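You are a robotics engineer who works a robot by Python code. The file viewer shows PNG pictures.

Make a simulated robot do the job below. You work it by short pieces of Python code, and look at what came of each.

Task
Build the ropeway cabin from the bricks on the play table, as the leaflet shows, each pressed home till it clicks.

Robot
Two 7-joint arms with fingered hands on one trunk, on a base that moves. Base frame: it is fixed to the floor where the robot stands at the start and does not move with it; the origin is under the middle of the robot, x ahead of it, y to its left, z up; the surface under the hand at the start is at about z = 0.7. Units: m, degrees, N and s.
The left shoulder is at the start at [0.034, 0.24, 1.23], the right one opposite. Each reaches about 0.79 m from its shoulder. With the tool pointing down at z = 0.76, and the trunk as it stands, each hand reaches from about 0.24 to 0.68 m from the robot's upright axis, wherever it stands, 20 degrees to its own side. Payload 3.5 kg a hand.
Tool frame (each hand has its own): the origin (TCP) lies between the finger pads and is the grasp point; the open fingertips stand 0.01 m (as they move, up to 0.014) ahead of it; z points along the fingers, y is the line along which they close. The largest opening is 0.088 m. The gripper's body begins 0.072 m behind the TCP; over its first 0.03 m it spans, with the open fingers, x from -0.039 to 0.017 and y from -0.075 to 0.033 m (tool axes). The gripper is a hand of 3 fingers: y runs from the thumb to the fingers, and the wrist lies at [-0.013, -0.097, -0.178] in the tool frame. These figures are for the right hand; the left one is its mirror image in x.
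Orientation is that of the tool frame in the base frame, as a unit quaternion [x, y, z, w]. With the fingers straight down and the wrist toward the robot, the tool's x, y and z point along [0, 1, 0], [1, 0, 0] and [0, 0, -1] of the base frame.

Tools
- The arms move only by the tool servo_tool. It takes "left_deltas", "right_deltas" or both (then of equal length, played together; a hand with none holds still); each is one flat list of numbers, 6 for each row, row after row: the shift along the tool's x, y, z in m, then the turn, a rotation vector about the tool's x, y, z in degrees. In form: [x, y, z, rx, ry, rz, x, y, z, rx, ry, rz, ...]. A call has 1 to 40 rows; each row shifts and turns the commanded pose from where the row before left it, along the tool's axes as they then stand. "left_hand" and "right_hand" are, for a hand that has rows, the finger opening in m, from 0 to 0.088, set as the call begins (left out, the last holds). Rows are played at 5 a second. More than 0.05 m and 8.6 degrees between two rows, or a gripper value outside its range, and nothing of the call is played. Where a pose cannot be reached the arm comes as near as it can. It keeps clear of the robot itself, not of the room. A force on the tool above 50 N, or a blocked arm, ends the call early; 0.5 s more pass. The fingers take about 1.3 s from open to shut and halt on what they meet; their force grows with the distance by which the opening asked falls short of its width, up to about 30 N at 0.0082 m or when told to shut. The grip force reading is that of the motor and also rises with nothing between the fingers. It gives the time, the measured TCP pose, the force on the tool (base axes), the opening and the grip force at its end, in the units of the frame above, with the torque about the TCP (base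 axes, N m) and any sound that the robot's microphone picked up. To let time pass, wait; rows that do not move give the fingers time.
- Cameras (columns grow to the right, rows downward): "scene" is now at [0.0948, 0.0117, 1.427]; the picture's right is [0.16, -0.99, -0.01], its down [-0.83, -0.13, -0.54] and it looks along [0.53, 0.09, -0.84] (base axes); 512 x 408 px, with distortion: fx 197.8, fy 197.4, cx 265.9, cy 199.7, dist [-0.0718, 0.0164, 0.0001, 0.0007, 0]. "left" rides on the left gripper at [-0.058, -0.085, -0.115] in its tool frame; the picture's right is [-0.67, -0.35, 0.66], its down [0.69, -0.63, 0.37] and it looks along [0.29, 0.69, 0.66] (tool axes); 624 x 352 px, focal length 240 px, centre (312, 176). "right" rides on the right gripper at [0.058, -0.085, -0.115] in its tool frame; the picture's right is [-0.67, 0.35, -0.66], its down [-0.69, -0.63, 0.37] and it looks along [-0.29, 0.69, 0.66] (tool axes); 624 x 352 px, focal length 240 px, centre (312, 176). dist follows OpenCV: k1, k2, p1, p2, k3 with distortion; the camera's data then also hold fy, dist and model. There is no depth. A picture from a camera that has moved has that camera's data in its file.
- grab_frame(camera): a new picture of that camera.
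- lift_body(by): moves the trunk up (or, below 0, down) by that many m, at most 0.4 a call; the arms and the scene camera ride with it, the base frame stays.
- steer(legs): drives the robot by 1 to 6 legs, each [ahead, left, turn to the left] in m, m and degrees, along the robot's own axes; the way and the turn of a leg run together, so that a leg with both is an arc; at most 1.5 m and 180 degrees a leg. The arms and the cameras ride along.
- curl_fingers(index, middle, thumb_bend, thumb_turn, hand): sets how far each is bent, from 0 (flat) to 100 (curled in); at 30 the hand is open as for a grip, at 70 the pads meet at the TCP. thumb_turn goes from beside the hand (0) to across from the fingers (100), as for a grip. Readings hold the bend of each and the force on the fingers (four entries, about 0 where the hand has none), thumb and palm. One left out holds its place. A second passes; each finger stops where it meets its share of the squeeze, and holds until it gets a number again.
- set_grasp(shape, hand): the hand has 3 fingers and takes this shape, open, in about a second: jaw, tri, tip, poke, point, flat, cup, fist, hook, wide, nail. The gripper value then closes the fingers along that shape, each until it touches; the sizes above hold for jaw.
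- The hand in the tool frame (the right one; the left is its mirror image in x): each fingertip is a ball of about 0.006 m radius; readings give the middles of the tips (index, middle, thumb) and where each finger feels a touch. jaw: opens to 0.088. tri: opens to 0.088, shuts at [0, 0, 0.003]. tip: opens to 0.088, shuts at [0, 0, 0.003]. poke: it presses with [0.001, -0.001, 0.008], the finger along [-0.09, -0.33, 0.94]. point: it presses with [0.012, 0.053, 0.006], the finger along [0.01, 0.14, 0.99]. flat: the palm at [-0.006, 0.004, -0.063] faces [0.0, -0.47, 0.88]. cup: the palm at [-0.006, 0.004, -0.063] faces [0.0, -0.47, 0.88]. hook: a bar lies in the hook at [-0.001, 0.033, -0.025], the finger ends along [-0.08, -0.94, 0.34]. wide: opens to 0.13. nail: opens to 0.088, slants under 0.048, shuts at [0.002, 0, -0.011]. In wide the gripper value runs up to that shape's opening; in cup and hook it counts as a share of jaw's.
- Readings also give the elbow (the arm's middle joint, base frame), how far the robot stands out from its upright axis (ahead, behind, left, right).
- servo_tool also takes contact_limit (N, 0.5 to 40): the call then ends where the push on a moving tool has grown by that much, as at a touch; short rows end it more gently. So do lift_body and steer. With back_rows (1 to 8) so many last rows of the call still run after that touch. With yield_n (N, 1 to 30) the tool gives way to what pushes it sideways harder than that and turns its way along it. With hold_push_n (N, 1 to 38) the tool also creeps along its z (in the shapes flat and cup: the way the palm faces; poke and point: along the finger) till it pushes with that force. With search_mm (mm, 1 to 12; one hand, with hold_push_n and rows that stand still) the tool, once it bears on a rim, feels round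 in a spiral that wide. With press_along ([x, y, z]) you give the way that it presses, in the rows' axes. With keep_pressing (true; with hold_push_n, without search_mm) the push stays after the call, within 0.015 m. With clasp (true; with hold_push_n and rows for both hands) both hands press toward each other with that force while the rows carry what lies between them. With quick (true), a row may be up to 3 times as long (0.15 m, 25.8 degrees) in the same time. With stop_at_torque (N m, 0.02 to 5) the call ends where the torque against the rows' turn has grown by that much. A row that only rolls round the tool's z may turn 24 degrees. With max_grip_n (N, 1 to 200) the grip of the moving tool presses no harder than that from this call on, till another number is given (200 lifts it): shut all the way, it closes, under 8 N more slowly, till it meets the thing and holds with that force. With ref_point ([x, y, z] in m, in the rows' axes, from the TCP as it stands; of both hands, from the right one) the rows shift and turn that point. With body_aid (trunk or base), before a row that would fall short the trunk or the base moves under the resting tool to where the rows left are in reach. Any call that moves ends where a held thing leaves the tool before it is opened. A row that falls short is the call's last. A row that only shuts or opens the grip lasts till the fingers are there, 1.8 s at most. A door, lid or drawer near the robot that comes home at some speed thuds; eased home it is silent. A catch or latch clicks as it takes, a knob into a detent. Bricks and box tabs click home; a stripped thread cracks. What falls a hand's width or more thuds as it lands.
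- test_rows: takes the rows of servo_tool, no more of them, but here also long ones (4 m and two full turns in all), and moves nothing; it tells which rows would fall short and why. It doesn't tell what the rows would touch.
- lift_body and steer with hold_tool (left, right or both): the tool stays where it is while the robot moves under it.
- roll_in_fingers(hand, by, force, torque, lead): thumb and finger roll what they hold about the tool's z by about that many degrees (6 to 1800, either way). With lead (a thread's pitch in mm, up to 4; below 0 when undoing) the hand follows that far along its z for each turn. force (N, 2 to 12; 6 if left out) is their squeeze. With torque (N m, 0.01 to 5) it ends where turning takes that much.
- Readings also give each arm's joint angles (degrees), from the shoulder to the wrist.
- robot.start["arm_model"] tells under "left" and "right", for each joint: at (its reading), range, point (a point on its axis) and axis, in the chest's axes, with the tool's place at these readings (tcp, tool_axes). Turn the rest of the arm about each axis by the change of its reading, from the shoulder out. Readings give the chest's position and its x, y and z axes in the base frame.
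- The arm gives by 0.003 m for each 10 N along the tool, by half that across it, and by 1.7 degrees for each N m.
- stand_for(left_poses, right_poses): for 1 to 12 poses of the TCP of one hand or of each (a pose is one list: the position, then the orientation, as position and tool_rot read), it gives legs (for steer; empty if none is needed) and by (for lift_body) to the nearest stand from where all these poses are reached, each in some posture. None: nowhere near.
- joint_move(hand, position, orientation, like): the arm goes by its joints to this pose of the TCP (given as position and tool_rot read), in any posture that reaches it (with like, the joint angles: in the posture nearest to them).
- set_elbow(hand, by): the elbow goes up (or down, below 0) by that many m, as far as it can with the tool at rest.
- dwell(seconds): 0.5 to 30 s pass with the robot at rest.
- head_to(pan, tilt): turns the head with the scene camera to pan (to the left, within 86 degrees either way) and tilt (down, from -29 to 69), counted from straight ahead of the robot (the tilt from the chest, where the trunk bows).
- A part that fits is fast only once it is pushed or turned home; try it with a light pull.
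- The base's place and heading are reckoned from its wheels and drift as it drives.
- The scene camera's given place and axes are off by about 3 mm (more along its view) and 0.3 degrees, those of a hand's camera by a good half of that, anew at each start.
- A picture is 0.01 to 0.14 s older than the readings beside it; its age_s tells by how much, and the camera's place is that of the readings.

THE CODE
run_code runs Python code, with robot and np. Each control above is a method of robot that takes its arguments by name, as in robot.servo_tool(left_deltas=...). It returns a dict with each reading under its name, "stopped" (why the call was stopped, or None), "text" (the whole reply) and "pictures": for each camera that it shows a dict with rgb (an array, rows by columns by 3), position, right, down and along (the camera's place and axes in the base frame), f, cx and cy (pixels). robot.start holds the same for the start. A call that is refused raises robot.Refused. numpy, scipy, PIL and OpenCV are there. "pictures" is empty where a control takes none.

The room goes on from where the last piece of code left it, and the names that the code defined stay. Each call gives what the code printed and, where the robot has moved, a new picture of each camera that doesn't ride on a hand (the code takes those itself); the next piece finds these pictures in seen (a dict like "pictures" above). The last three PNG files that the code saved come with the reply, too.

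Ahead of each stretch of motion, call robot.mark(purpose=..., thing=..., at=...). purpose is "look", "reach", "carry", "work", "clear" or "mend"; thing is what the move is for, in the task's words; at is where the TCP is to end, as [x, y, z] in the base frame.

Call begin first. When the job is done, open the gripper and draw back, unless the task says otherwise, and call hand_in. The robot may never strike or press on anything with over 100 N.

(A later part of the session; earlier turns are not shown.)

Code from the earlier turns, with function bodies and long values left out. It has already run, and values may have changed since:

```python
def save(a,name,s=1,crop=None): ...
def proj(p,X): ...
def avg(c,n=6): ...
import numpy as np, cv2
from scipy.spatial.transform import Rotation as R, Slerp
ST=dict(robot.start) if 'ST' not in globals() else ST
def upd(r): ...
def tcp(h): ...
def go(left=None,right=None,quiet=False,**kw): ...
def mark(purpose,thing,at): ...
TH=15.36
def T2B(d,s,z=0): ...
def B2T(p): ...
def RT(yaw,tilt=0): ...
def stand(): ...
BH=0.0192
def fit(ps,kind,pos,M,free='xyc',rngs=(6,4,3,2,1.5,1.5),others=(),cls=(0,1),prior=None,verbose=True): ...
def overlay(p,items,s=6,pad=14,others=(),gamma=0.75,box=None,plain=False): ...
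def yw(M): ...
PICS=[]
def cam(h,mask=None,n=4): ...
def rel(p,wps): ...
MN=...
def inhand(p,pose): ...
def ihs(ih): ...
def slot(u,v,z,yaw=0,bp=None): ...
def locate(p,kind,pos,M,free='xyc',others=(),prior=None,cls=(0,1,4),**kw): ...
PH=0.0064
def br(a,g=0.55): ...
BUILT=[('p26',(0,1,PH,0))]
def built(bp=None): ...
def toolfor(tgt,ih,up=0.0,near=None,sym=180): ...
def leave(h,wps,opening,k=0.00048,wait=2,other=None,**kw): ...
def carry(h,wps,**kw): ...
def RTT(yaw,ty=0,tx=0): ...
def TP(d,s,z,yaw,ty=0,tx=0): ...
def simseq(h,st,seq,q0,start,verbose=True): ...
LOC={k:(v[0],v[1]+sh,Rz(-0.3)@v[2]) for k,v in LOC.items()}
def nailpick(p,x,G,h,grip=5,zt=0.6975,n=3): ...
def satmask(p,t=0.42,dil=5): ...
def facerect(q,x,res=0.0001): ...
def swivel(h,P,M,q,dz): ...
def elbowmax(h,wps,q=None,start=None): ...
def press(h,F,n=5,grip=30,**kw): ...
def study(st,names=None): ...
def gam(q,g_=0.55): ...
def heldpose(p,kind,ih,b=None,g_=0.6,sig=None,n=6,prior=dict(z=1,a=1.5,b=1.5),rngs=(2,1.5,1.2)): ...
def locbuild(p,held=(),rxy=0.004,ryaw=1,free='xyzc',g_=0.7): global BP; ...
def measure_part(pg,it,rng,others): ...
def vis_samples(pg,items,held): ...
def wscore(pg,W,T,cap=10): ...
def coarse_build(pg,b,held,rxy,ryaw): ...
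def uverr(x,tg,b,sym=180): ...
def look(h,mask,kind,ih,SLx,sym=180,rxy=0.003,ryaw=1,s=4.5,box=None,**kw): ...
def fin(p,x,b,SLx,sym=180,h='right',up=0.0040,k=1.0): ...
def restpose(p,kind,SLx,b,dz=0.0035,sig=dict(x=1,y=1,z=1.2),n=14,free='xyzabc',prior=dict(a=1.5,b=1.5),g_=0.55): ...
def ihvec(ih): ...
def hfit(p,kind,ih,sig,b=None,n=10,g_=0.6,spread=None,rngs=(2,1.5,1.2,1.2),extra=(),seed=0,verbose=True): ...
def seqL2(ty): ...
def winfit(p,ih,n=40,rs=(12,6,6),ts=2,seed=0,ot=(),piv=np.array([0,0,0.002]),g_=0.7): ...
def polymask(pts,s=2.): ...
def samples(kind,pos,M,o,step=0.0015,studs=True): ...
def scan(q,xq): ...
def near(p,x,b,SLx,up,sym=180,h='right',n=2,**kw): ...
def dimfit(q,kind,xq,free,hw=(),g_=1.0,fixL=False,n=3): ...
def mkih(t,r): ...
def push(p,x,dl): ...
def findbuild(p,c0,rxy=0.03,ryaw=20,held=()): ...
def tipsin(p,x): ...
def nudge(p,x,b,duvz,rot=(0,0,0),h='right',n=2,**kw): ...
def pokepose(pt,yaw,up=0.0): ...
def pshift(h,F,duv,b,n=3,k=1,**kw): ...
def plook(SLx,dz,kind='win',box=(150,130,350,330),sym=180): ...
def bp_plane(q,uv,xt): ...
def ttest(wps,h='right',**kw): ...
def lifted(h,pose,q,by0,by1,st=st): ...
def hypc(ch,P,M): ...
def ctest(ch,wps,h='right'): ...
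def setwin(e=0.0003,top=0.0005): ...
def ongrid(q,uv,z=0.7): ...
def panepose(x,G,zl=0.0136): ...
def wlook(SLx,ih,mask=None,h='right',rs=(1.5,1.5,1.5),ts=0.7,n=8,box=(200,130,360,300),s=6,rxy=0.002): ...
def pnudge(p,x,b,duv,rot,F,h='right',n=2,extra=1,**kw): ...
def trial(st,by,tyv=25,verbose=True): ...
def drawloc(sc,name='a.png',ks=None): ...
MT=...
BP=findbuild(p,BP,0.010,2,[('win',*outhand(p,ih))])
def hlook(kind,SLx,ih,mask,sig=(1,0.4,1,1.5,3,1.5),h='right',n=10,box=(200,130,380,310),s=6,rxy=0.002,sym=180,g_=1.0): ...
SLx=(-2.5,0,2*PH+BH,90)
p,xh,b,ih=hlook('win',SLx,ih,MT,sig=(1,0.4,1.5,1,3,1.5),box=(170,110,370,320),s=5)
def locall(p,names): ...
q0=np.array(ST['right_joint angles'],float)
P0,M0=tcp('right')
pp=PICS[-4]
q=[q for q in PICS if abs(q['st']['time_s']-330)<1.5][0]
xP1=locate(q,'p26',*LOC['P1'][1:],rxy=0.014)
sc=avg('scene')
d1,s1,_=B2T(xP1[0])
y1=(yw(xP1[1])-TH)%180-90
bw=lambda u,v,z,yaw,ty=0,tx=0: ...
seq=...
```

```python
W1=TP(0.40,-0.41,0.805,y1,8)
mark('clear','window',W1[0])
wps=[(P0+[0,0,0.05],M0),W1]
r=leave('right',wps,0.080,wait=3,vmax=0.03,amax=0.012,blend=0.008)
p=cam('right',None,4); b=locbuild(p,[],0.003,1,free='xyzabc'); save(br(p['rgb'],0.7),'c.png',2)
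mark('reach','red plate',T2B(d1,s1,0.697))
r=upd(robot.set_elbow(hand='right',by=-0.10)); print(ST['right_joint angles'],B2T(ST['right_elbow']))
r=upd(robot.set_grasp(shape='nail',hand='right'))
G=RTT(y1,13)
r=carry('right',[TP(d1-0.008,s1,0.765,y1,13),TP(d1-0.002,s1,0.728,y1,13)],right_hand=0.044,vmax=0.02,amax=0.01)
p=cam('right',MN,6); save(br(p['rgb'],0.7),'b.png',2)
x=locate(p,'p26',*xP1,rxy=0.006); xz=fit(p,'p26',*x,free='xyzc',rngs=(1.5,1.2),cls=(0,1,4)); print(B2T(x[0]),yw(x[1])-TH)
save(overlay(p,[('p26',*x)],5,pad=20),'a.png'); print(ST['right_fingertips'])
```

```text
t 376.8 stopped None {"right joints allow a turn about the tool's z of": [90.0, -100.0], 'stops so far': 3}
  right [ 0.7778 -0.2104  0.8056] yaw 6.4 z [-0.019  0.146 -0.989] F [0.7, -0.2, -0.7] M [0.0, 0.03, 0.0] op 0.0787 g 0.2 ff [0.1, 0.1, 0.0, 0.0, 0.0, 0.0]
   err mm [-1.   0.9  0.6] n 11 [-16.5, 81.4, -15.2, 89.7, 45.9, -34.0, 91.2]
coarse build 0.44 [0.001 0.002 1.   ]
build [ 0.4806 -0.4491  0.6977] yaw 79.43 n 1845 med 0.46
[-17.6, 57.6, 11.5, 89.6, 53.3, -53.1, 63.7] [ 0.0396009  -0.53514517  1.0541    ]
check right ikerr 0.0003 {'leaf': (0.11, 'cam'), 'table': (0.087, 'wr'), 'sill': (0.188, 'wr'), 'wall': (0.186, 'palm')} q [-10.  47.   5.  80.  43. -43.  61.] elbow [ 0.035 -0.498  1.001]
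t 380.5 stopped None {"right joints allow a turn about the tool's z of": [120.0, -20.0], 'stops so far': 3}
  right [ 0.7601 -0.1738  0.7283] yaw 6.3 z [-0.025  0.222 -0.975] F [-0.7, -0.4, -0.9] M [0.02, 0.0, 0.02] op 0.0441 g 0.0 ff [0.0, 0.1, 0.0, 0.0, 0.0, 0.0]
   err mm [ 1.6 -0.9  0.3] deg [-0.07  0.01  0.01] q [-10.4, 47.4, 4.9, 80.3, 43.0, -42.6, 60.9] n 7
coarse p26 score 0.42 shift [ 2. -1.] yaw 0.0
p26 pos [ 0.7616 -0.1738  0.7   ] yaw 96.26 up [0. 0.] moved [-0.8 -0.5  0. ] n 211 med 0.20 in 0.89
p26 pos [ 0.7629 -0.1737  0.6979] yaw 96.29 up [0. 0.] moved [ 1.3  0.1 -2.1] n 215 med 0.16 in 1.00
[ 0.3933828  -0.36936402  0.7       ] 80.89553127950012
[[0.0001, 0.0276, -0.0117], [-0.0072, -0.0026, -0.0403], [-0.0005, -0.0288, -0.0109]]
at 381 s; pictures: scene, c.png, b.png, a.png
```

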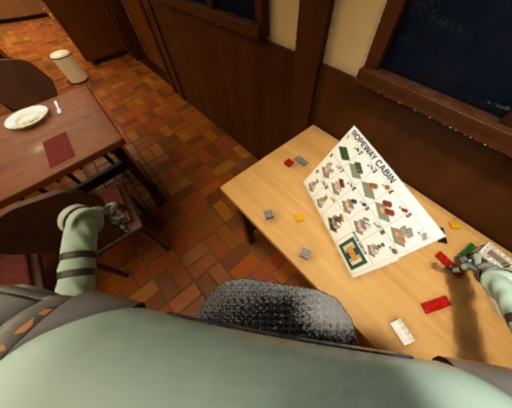

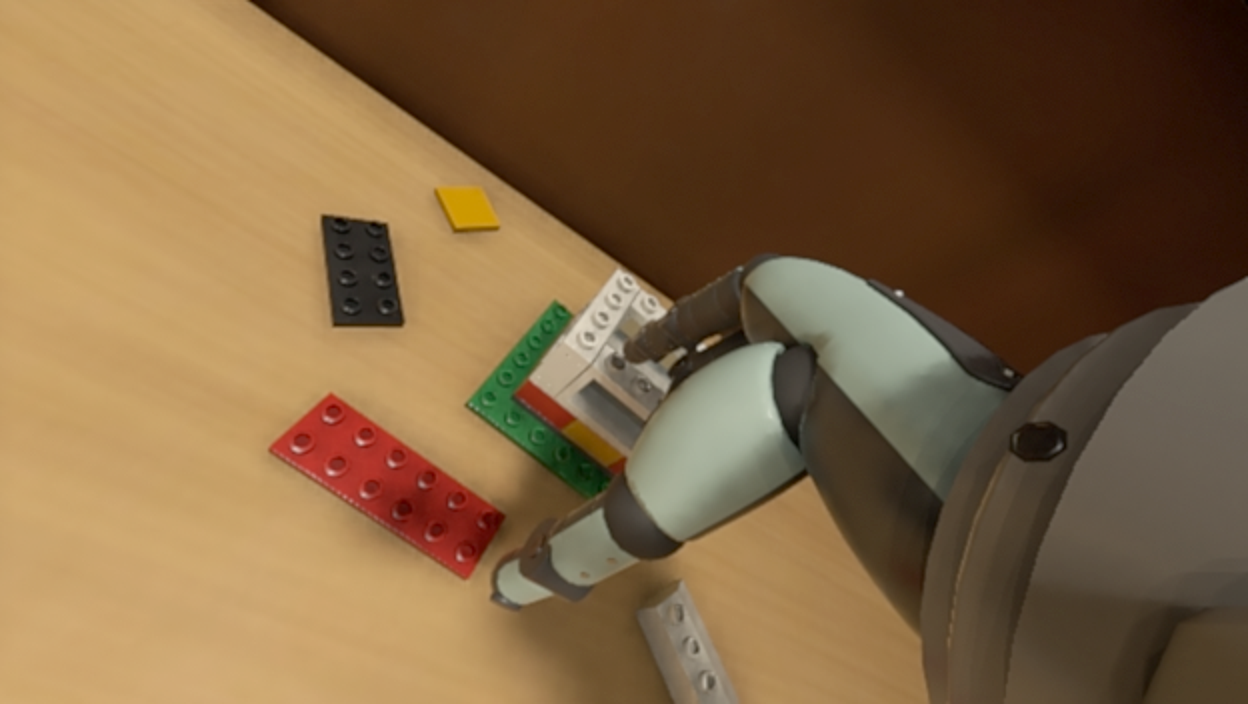

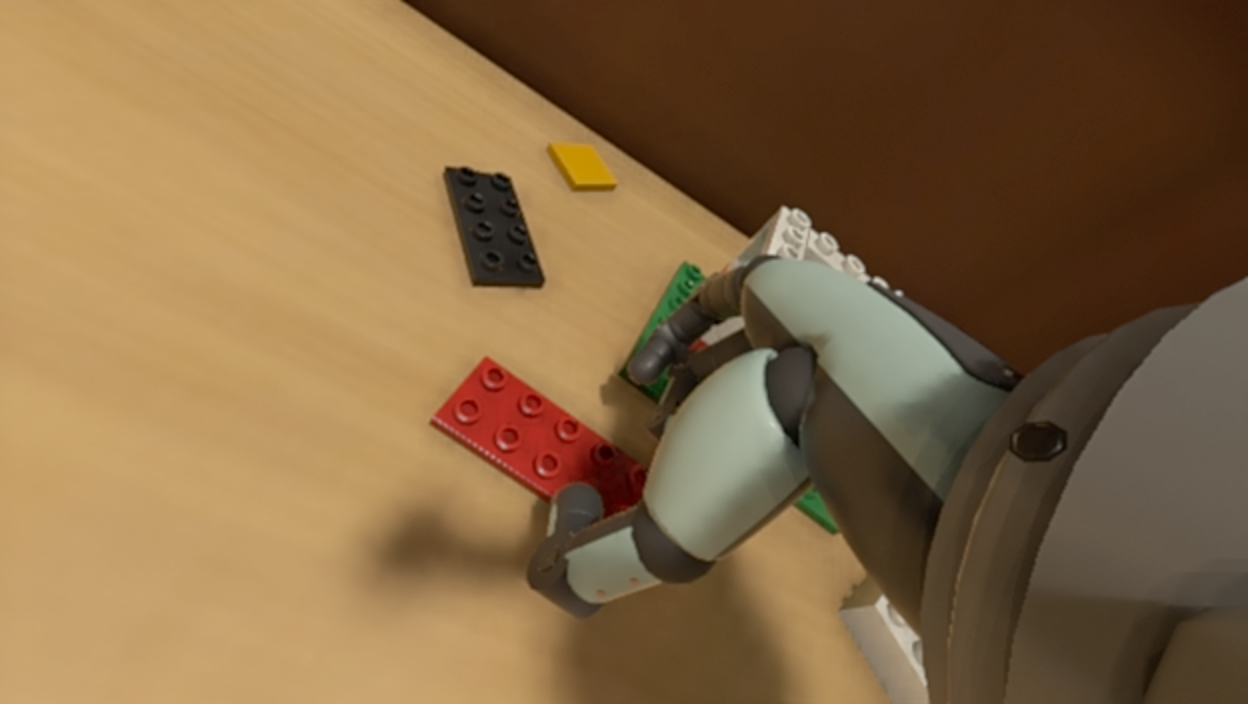

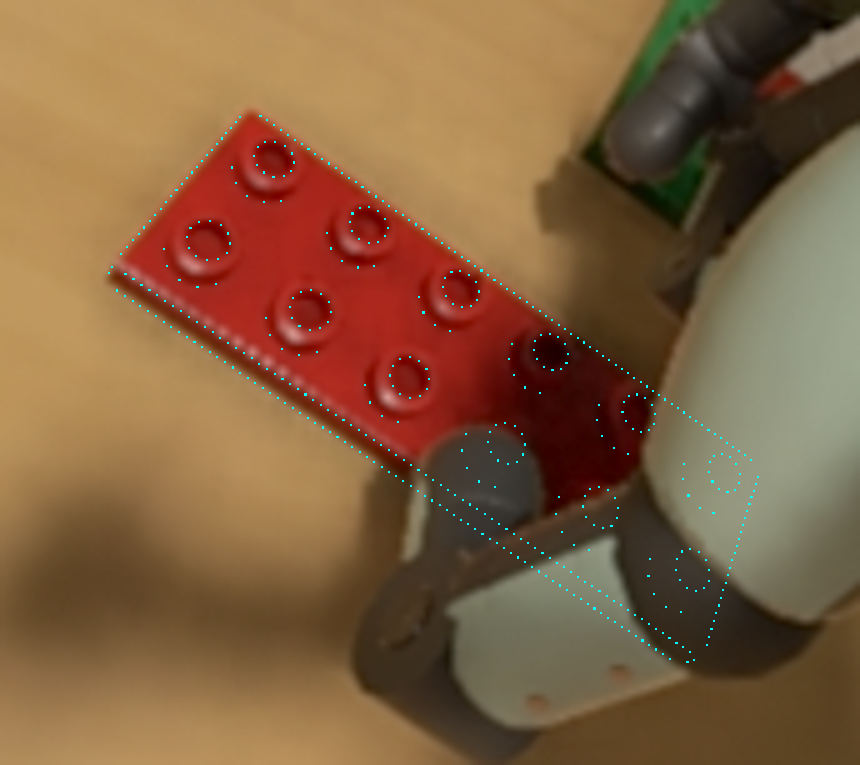

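```python
G=RTT((yw(xz[1])-TH)%180-90,13)
r=nailpick(p,xz,G,'right',grip=14,zt=xz[0][2]-0.002,n=4)
print(ST['right_finger forces'],ST.get('right_touch'))
p=cam('right',MN,6); save(br(p['rgb'],0.7),'b.png',2)
ih=inhand(p,xz); print(ihs(ih))
xh=hfit(p,'p26',ih,(1.5,1.5,1.5,2,3,2),n=10,g_=0.8); ih=inhand(p,xh); print(xh[0])
save(overlay(p,[('p26',*xh)],5,pad=20),'a.png')
```

```text
t 382.0 stopped None {'right_touch': [None, None, [-0.0017, -0.0246, -0.0043]], "right joints allow a turn about the tool's z of": [110.0, -10.0], 'stops so far': 3}
  right [ 0.763  -0.1741  0.6971] yaw 6.3 z [-0.025  0.22  -0.975] F [-0.4, -0.6, 4.5] M [-0.01, 0.13, 0.01] op 0.0441 g 0.0 ff [0.1, 0.1, 0.0, 0.0, 4.1, 0.0]
   err mm [-0.9  0.4  0.9] deg [-0.32  0.03  0.02] q [-7.1, 45.5, 2.1, 72.3, 41.7, -36.4, 56.6] n 5
t 382.5 stopped None {'left_mean force': [0.08, -0.11, 0.19], 'right_mean force': [-0.47, -0.71, 3.49], 'right_touch': [None, None, [-0.0012, -0.0249, -0.0042]], "right joints allow a turn about the tool's z of": [110.0, -10.0], 'stops so far': 3}
  right [ 0.7631 -0.174   0.697 ] yaw 6.3 z [-0.025  0.22  -0.975] F [-0.3, -0.1, 3.0] M [-0.02, 0.08, 0.0] op 0.0441 g 0.0 ff [0.0, 0.1, 0.0, 0.0, 3.7, 0.0]
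t 384.8 stopped None {'left_mean force': [0.07, 0.01, -0.02], 'right_mean force': [-0.76, -1.18, 3.69], 'right_touch': [[-0.0003, 0.015, -0.007], None, [-0.001, -0.0165, -0.0073]], "right joints allow a turn about the tool's z of": [110.0, -10.0], 'stops so far': 3}
  right [ 0.7631 -0.1743  0.6968] yaw 6.3 z [-0.025  0.22  -0.975] F [-0.4, -1.6, 3.9] M [-0.01, 0.02, 0.01] op 0.0256 g 13.4 ff [13.7, 0.1, 0.0, 0.0, 15.4, 0.1]
[[0.0021, 0.0176, -0.0096], [-0.0074, -0.0029, -0.0481], [0.0008, -0.021, -0.0108]]
[13.7, 0.1, 0.0, 0.0, 15.4, 0.1] [[-0.0003, 0.015, -0.007], None, [-0.001, -0.0165, -0.0073]]
inhand [ 2.3 -1.  -0.6] rot [  0.1 -12.8   0.1]
  held 0.625 [  2.7  -0.7  -2.2  -0.5 -12.8  -0.8]
  held 0.622 [  2.7  -0.6  -2.   -0.6 -12.7  -0.8]
  held 0.622 [  2.6  -0.6  -2.   -0.6 -12.7  -0.8]
[ 0.76320378 -0.17368091  0.69952321]
at 385 s; pictures: scene, b.png, a.png
```

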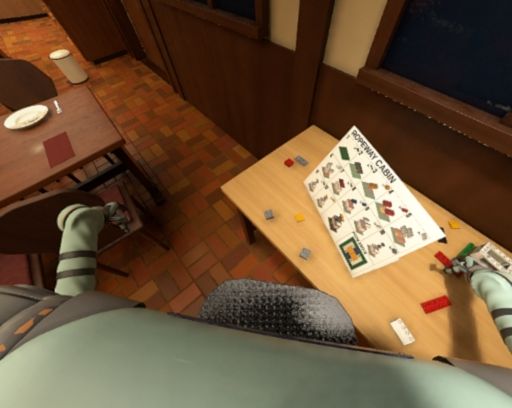

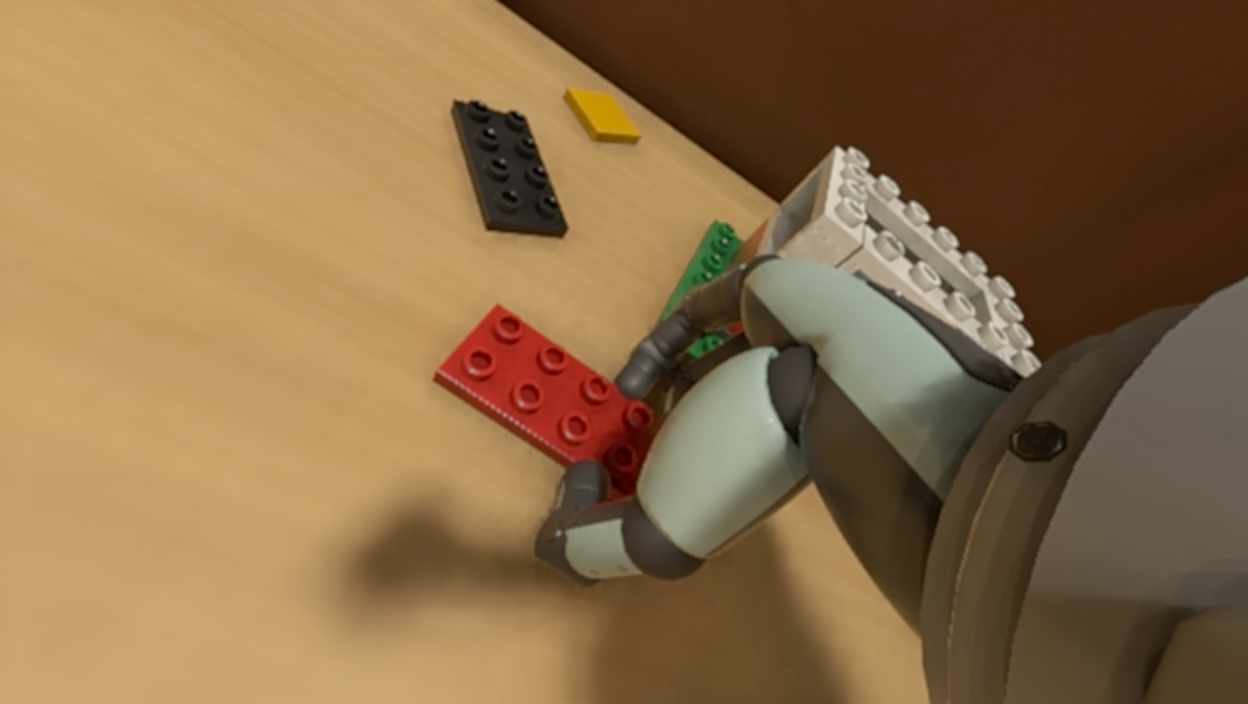

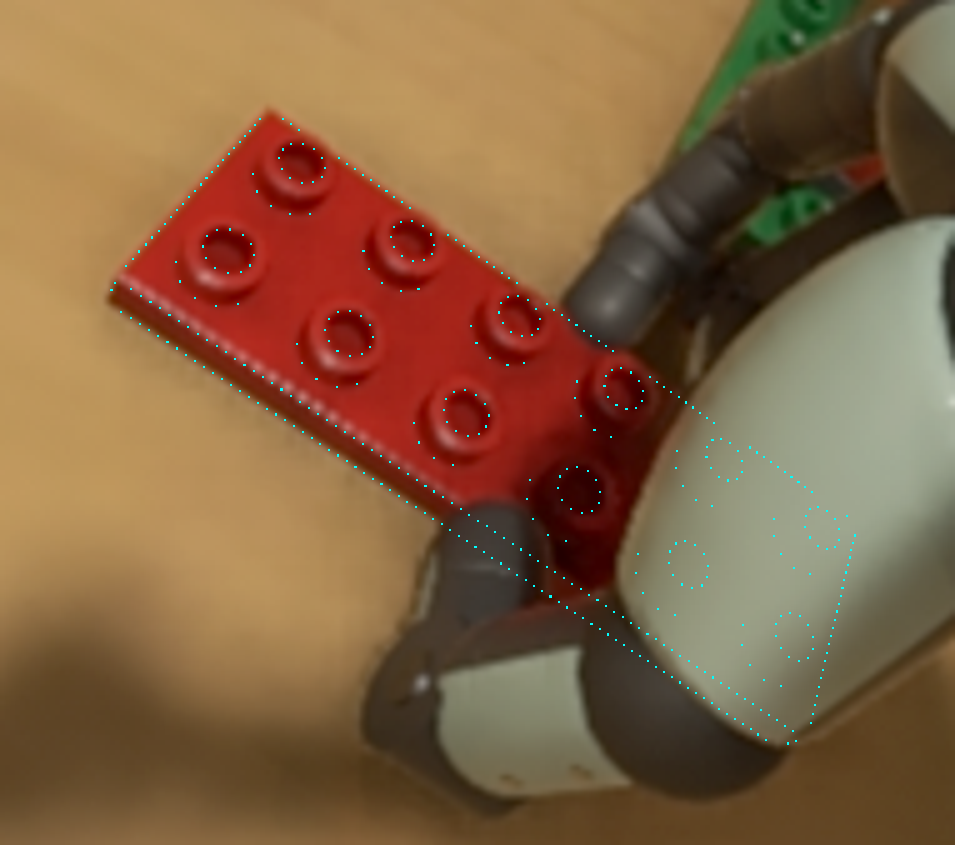

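```python
SLx=(0,1,2*PH+3*BH,0); tg=slot(*SLx)
P0,M0=tcp('right')
Pg,Mg=toolfor(tg,ih,0.012,M0,180); print(B2T(Pg),R.from_matrix(RT(0).T@Mg).as_rotvec(degrees=True))
mark('carry','red plate',Pg-[0,0,0.012])
wps=[(P0+[0,0,0.02],M0),(P0+[0,0,0.092],M0),(Pg+[0,0,0.010],Mg),(Pg,Mg)]
r=carry('right',wps,vmax=0.025,amax=0.008,blend=0.012)
print(ST['right_fingertips'],ST['right_finger forces'],ST.get('right_touch'))
p,xh,b,ih=hlook('p26',SLx,ih,MN,sig=(1.5,0.7,2,2,5,2),rxy=0.004,box=(190,130,400,330),s=5,g_=0.8,n=14); tipsin(p,xh); save(br(p['rgb'],0.7),'b.png',2)
```

```text
[ 0.49656691 -0.45421689  0.77968874] [-0.68057502 12.81520099 11.34593791]
check right ikerr 0.0002 {'leaf': (0.109, 'cam'), 'table': (0.066, 'wr'), 'sill': (0.118, 'wr'), 'wall': (0.088, 'palm')} q [  8.  59.   3.  46.  77. -40.  26.] elbow [ 0.123 -0.469  1.049]
t 387.6 stopped None {'right_touch': [[-0.0017, 0.0146, -0.0063], None, [-0.0015, -0.0176, -0.005]], "right joints allow a turn about the tool's z of": [70.0, 0.0], 'stops so far': 3}
  right [ 0.8841 -0.2297  0.7783] yaw 4.0 z [-0.026  0.225 -0.974] F [-0.1, 0.0, 0.4] M [0.03, -0.01, 0.05] op 0.0237 g 14.0 ff [13.0, 0.0, 0.0, 0.0, 12.7, 0.0]
   err mm [ 0.5 -1.4 -1.4] deg [ 0.3   0.04 -0.05] q [7.0, 58.3, 4.2, 46.6, 77.3, -40.5, 24.6] n 12
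[[0.0021, 0.0176, -0.0101], [-0.0071, -0.0017, -0.0491], [0.0021, -0.0214, -0.0115]] [13.0, 0.0, 0.0, 0.0, 12.7, 0.0] [[-0.0017, 0.0146, -0.0063], None, [-0.0015, -0.0176, -0.005]]
coarse build 0.64 [-0.001  0.     0.   ]
build [ 0.4794 -0.4489  0.7003] yaw 79.69 n 1200 med 0.27
  held 0.589 [  1.7  -1.    0.8  -1.4 -18.    0.3]
  held 0.505 [  1.5  -1.6  -0.4   3.4 -16.1  -0.1]
  held 0.488 [  1.3  -1.    1.1   3.  -13.7  -0.1]
OFF u,v,z mm [-1.58  1.25  6.89]  rot about u,v,z [-0.82 -4.15 -1.36]
tips [[-2.8, -18.9, 10.0], [-23.8, -0.6, 44.7], [-3.6, 20.1, 12.3]] touch [[-5.3, -15.8, 5.3], None, [-5.0, 16.4, 4.9]]
at 388 s; pictures: scene, a.png, b.png
```

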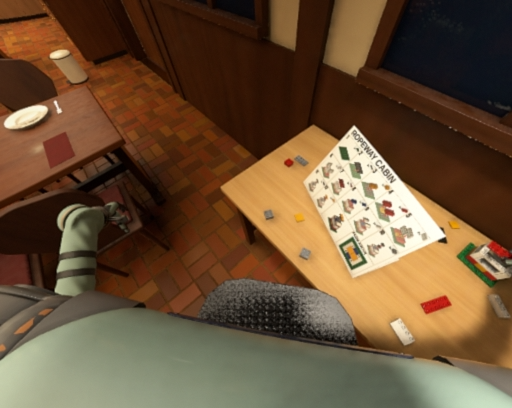

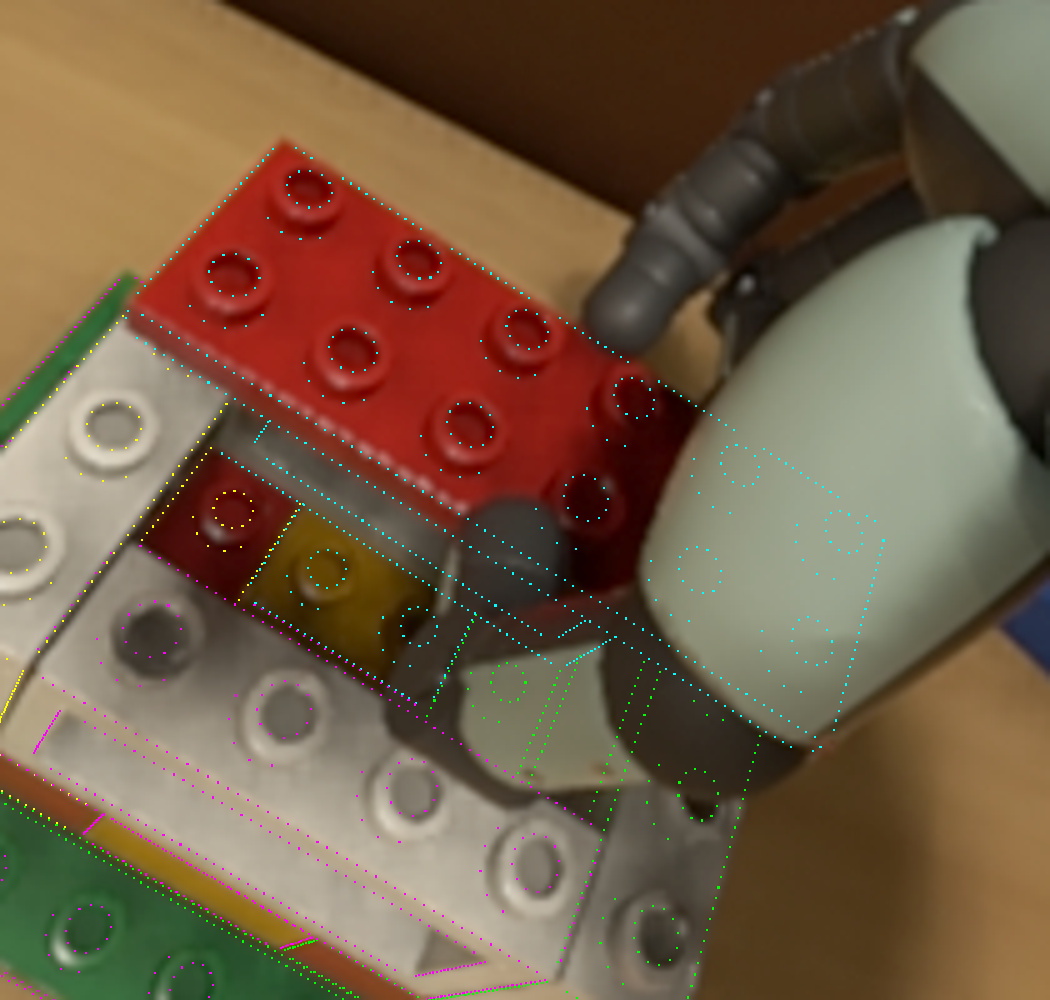

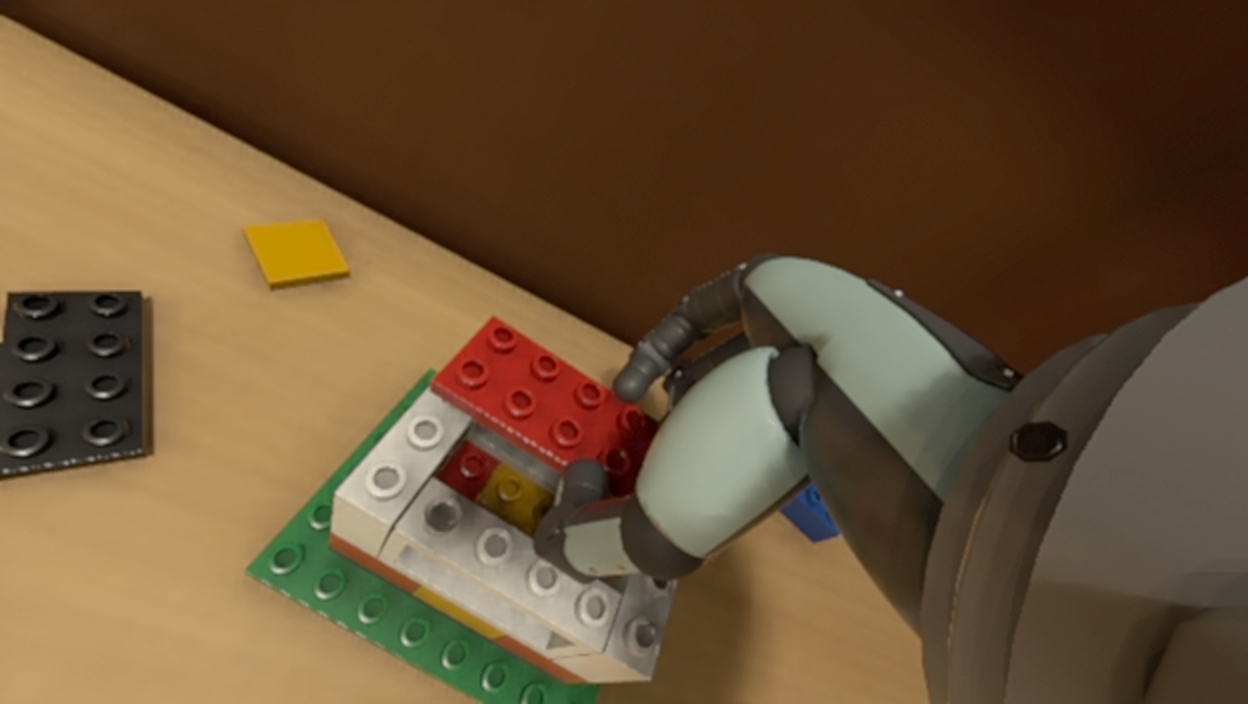

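```python
tg=slot(*SLx,bp=b); Pg,Mg=toolfor((tg[0]+b[1][:,2]*0.0052,tg[1]),inhand(p,xh),0,p['M'],180)
print((Pg-p['tcp'])*1000,R.from_matrix(Mg@p['M'].T).as_rotvec(degrees=True))
r=go(right=rel(p,[(Pg,Mg)]),n=2)
print(ST['right_fingertips'],ST['right_finger forces'],ST.get('right_touch'))
p,xh,b,ih=hlook('p26',SLx,ih,MN,sig=(1,0.5,1,1.5,3,1.5),box=(190,130,400,330),s=5,g_=0.8,n=14); tipsin(p,xh)
```

```text
[-1.34489439  1.45011424 -1.85068572] [4.05975762 1.20088491 1.33490575]
t 388.5 stopped None {'right_touch': [[-0.0009, 0.0147, -0.0051], None, [-0.0024, -0.0167, -0.0049]], "right joints allow a turn about the tool's z of": [0.0, 0.0], 'stops so far': 3}
  right [ 0.882  -0.2265  0.775 ] yaw 5.7 z [-0.05   0.286 -0.957] F [-0.6, 0.2, 0.2] M [0.0, -0.01, 0.0] op 0.0236 g 14.1 ff [13.0, 0.0, 0.1, 0.1, 13.0, 0.0]
   err mm [-0.8  1.7 -1.4] deg [-0.39 -0.21  0.29] q [8.7, 57.0, 7.4, 41.9, 85.8, -41.9, 14.0] n 2
[[0.0021, 0.0176, -0.0101], [-0.0075, -0.0016, -0.0512], [0.0012, -0.0209, -0.0103]] [13.0, 0.0, 0.1, 0.1, 13.0, 0.0] [[-0.0009, 0.0147, -0.0051], None, [-0.0024, -0.0167, -0.0049]]
coarse build 0.64 [0.    0.001 0.   ]
build [ 0.4798 -0.448   0.6999] yaw 79.58 n 1218 med 0.32
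  held 0.578 [  1.2  -1.2   0.7  -1.7 -18.4  -1.1]
  held 0.578 [  1.2  -1.2   0.7  -1.7 -18.4  -1.1]
  held 0.578 [  1.2  -1.2   0.7  -1.7 -18.4  -1.1]
OFF u,v,z mm [-0.87  0.24  4.28]  rot about u,v,z [-0.7  -0.82  1.5 ]
tips [[-2.8, -19.1, 9.9], [-24.6, -0.8, 46.5], [-3.2, 19.4, 11.0]] touch [[-4.1, -16.0, 4.3], None, [-5.0, 15.4, 4.6]]
at 388 s; pictures: scene, a.png
```

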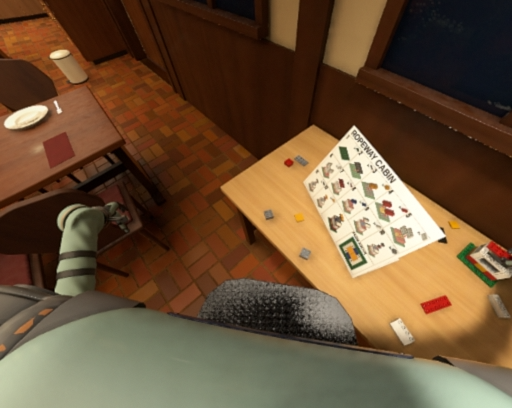

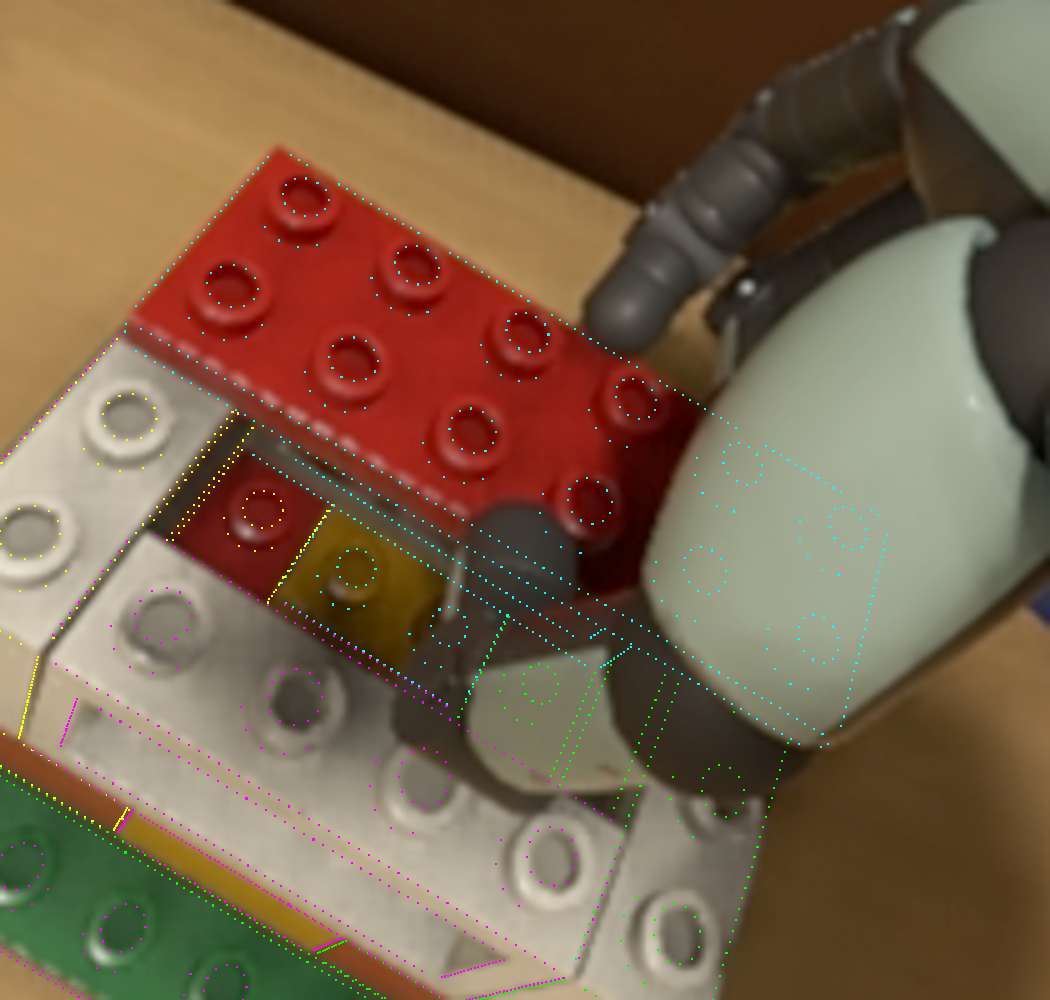

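```python
r=nudge(p,xh,b,(0.9,-0.25,0.3),(0.3,0.4,-1.6),n=2)
p,xh,b,ih=hlook('p26',SLx,ih,MN,sig=(1,0.5,1,1.5,3,1.5),box=(190,130,400,330),s=5,g_=0.8,n=14); tipsin(p,xh)
```

```text
t 389.2 stopped None {'right_touch': [[-0.0011, 0.0149, -0.0051], None, [-0.0021, -0.0173, -0.0047]], "right joints allow a turn about the tool's z of": [0.0, 0.0], 'stops so far': 3}
  right [ 0.8822 -0.2259  0.7758] yaw 3.8 z [-0.046  0.298 -0.954] F [0.2, 0.0, -0.3] M [0.01, -0.02, 0.03] op 0.0236 g 13.6 ff [12.9, 0.1, 0.1, 0.1, 12.8, 0.0]
coarse build 0.64 [-0.001  0.     0.   ]
build [ 0.4786 -0.4474  0.7011] yaw 79.22 n 1175 med 0.31
  held 0.587 [  1.   -1.1   0.8  -1.8 -18.8  -1.6]
  held 0.587 [  1.   -1.1   0.8  -1.8 -18.8  -1.6]
  held 0.587 [  1.   -1.1   0.8  -1.8 -18.8  -1.6]
OFF u,v,z mm [ 0.33 -0.08  4.18]  rot about u,v,z [-0.43 -1.19  0.54]
tips [[-2.9, -19.0, 10.0], [-24.8, -0.6, 46.5], [-3.0, 19.5, 11.3]] touch [[-4.3, -16.1, 4.3], None, [-4.4, 16.2, 4.8]]
at 389 s; pictures: scene, a.png
```

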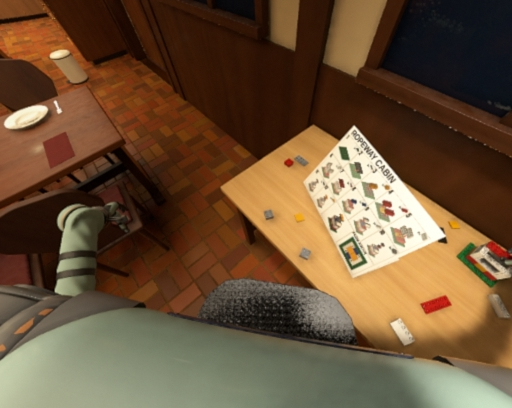

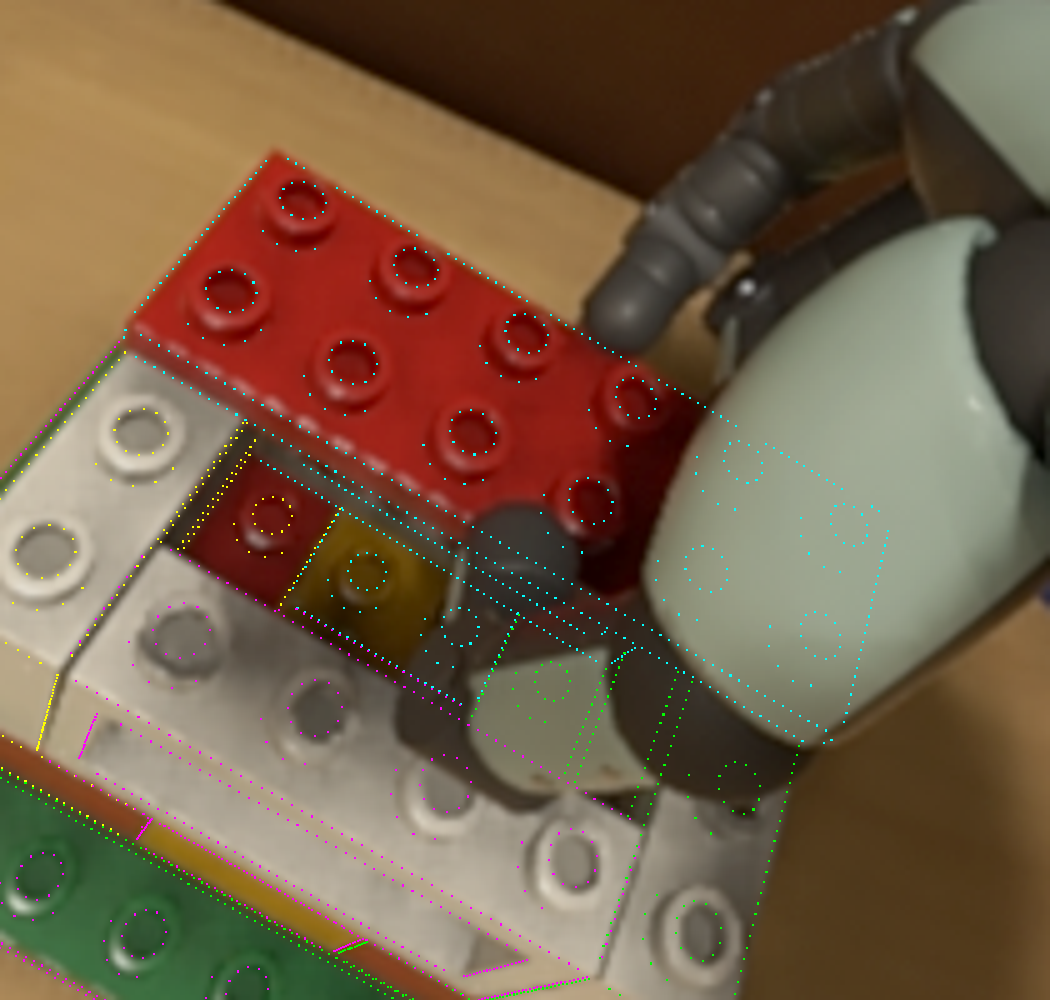

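```python
mark('work','red plate',tcp('right')[0]-[0,0,0.005])
r=press('right',9,4,grip=None)
print(ST['right_fingertips'],ST['right_finger forces'],ST.get('right_touch'))
p,xh,b,ih=hlook('p26',SLx,ih,MN,sig=(1,0.5,1.5,1.5,3,1.5),box=(190,130,400,330),s=5,g_=0.8,n=14); tipsin(p,xh)
```

```text
t 390.1 stopped None {'left_mean force': [0.02, 0.01, -0.17], 'right_mean force': [-0.11, -1.05, 5.8], 'right_touch': [[-0.0014, 0.0157, -0.0068], None, [-0.0017, -0.0168, -0.005]], "right joints allow a turn about the tool's z of": [0.0, 0.0], 'stops so far': 3}
  right [ 0.8825 -0.2259  0.7743] yaw 3.6 z [-0.041  0.302 -0.952] F [-0.4, -1.4, 8.8] M [0.02, 0.01, 0.01] op 0.0244 g 14.2 ff [16.3, 0.1, 0.1, 0.0, 16.4, 0.1]
HEARD None
[[0.0029, 0.0179, -0.0098], [-0.0075, -0.0016, -0.0512], [0.0012, -0.0209, -0.0103]] [16.3, 0.1, 0.1, 0.0, 16.4, 0.1] [[-0.0014, 0.0157, -0.0068], None, [-0.0017, -0.0168, -0.005]]
coarse build 0.64 [ 0.002 -0.001  1.   ]
build [ 0.4794 -0.449   0.7015] yaw 79.78 n 1169 med 0.30
  held 0.596 [  1.2  -1.1   0.3  -1.8 -18.   -1.6]
  held 0.596 [  1.2  -1.1   0.3  -1.8 -18.   -1.6]
  held 0.596 [  1.2  -1.1   0.3  -1.8 -18.   -1.6]
OFF u,v,z mm [ 0.57 -0.38  3.07]  rot about u,v,z [-0.79  0.05 -0.06]
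tips [[-2.0, -19.3, 9.4], [-24.2, -0.6, 46.3], [-2.8, 19.5, 10.8]] touch [[-5.1, -16.9, 5.3], None, [-4.0, 15.6, 4.7]]
at 390 s; pictures: scene, a.png
```

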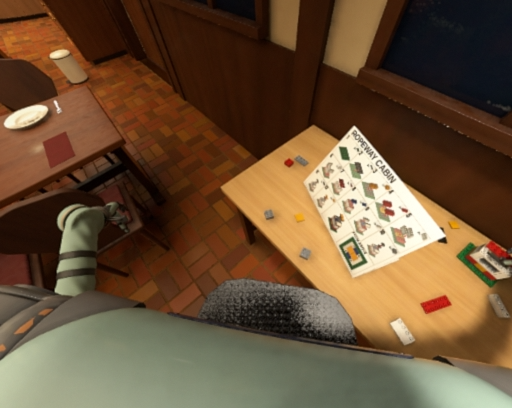

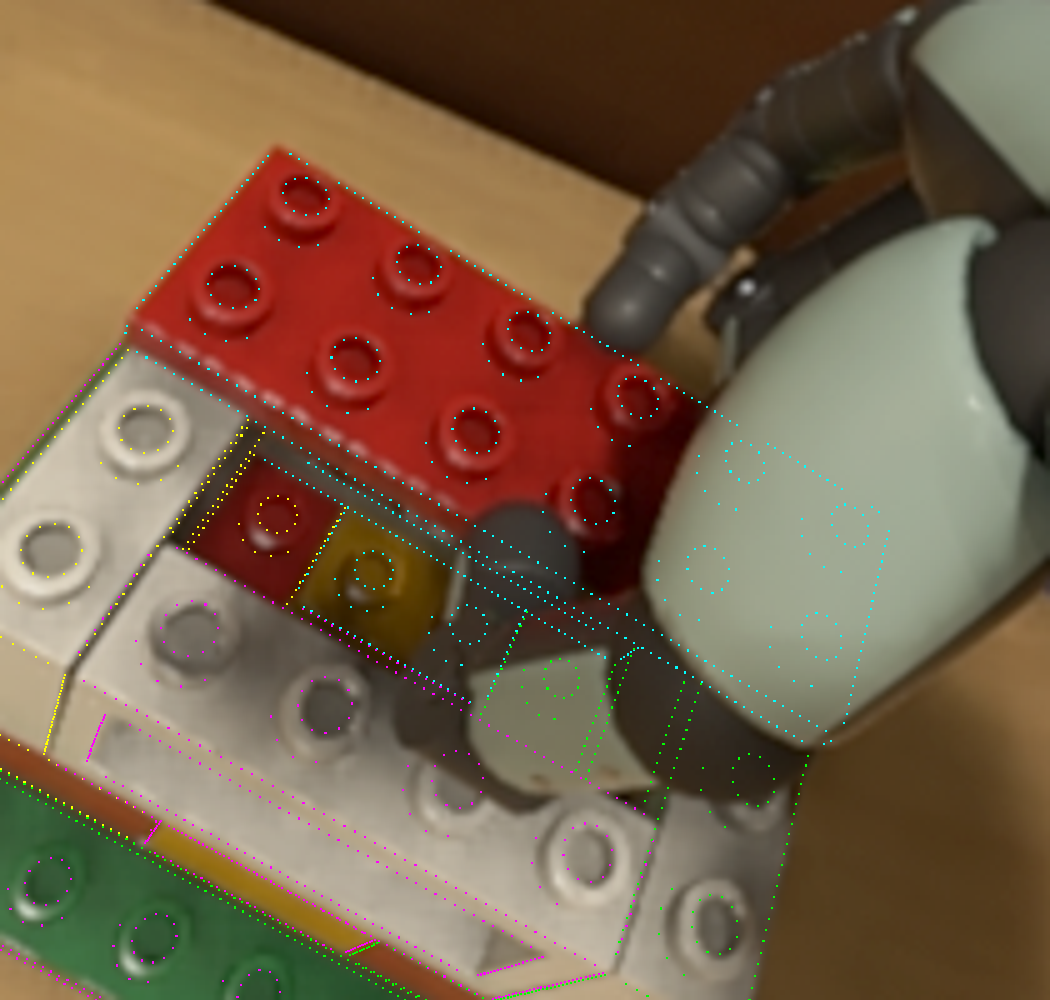

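```python
r=press('right',30,6,grip=26)
print(ST['right_fingertips'],ST['right_finger forces'],ST.get('right_touch'))
p,xh,b,ih=hlook('p26',SLx,ih,MN,sig=(1.5,0.7,2,1.5,3,1.5),box=(190,130,400,330),s=5,g_=0.8,n=14); tipsin(p,xh)
```

```text
t 391.5 stopped None {'left_mean force': [-0.03, -0.04, 0.02], 'right_mean force': [-1.93, -0.91, 22.57], 'right_touch': [[-0.0005, 0.0148, -0.0065], None, [-0.0002, -0.0169, -0.0064]], "right joints allow a turn about the tool's z of": [0.0, 0.0], 'stops so far': 3}
  right [ 0.8817 -0.2263  0.7713] yaw 4.0 z [-0.038  0.298 -0.954] F [-3.3, -1.4, 27.9] M [-0.1, 0.02, 0.12] op 0.027 g 26.6 ff [32.4, 0.0, 0.1, 0.1, 36.7, 0.1]
HEARD None
[[0.002, 0.0182, -0.0108], [-0.0075, -0.0016, -0.0512], [0.0019, -0.0207, -0.0118]] [32.4, 0.0, 0.1, 0.1, 36.7, 0.1] [[-0.0005, 0.0148, -0.0065], None, [-0.0002, -0.0169, -0.0064]]
coarse build 0.66 [0.001 0.001 0.   ]
build [ 0.4801 -0.4481  0.7   ] yaw 79.77 n 1163 med 0.33
  held 0.430 [  1.4  -1.7   0.1  -1.1 -16.7  -1.9]
  held 0.427 [  1.5  -1.7   0.2  -0.9 -17.1  -1.8]
  held 0.425 [  1.4  -1.8   0.1  -0.6 -16.9  -1.9]
OFF u,v,z mm [ 0.83 -1.26  1.82]  rot about u,v,z [-0.49  0.89  0.7 ]
tips [[-3.2, -20.1, 10.2], [-23.3, -0.5, 46.6], [-2.4, 18.8, 12.0]] touch [[-4.2, -16.5, 5.4], None, [-2.9, 15.1, 6.1]]
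at 392 s; pictures: scene, a.png
```

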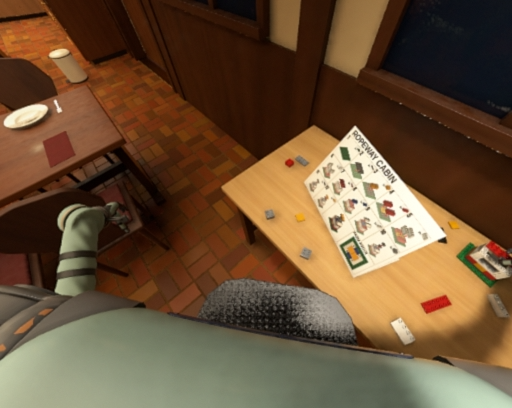

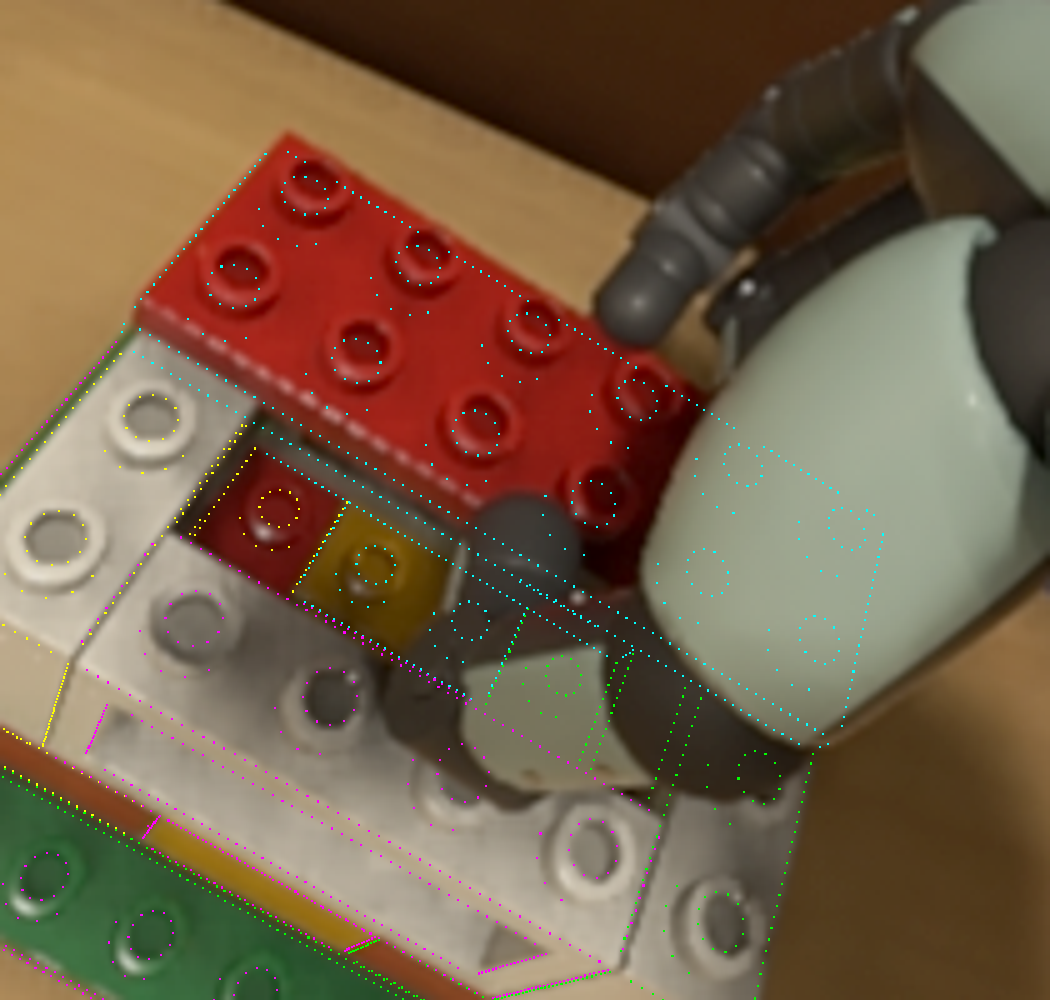

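```python
for g_ in (0.7,1.0): x_=restpose(p,'p26',SLx,b,dz=0.0025,n=14,g_=g_)
tipsin(p,x_)
save(overlay(p,[('p26',*x_),('base',*b)]+built(b),7,box=(200,145,340,270)),'a.png')
save(br(p['rgb'],0.7),'b.png',2)
```

```text
p26 scores [0.613, 0.61, 0.61, 0.61, 0.61, 0.61]
p26 pos [ 0.8818 -0.2246  0.7743] yaw 94.32 up [-0.007  0.012] moved [-0.5  0.2  0.8] n 226 med 0.10 in 1.00
inhand [ 1.8 -0.9 -2. ] rot [ -1.4 -18.2  -0.4]
OFF u,v,z mm [ 0.58 -0.41  3.95]  rot about u,v,z [-0.55 -0.58 -0.81]
p26 scores [0.639, 0.639, 0.639, 0.639, 0.639, 0.639]
p26 pos [ 0.8818 -0.2245  0.7743] yaw 94.40 up [-0.008  0.01 ] moved [-0. -0.  0.] n 227 med 0.10 in 0.99
inhand [ 1.9 -0.9 -2. ] rot [ -1.4 -18.1  -0.5]
OFF u,v,z mm [ 0.61 -0.4   3.98]  rot about u,v,z [-0.62 -0.46 -0.73]
tips [[-2.7, -19.3, 7.9], [-24.2, -0.3, 43.8], [-2.9, 19.6, 9.8]] touch [[-3.7, -15.7, 3.1], None, [-3.2, 15.9, 3.9]]
at 392 s; pictures: a.png, b.png
```

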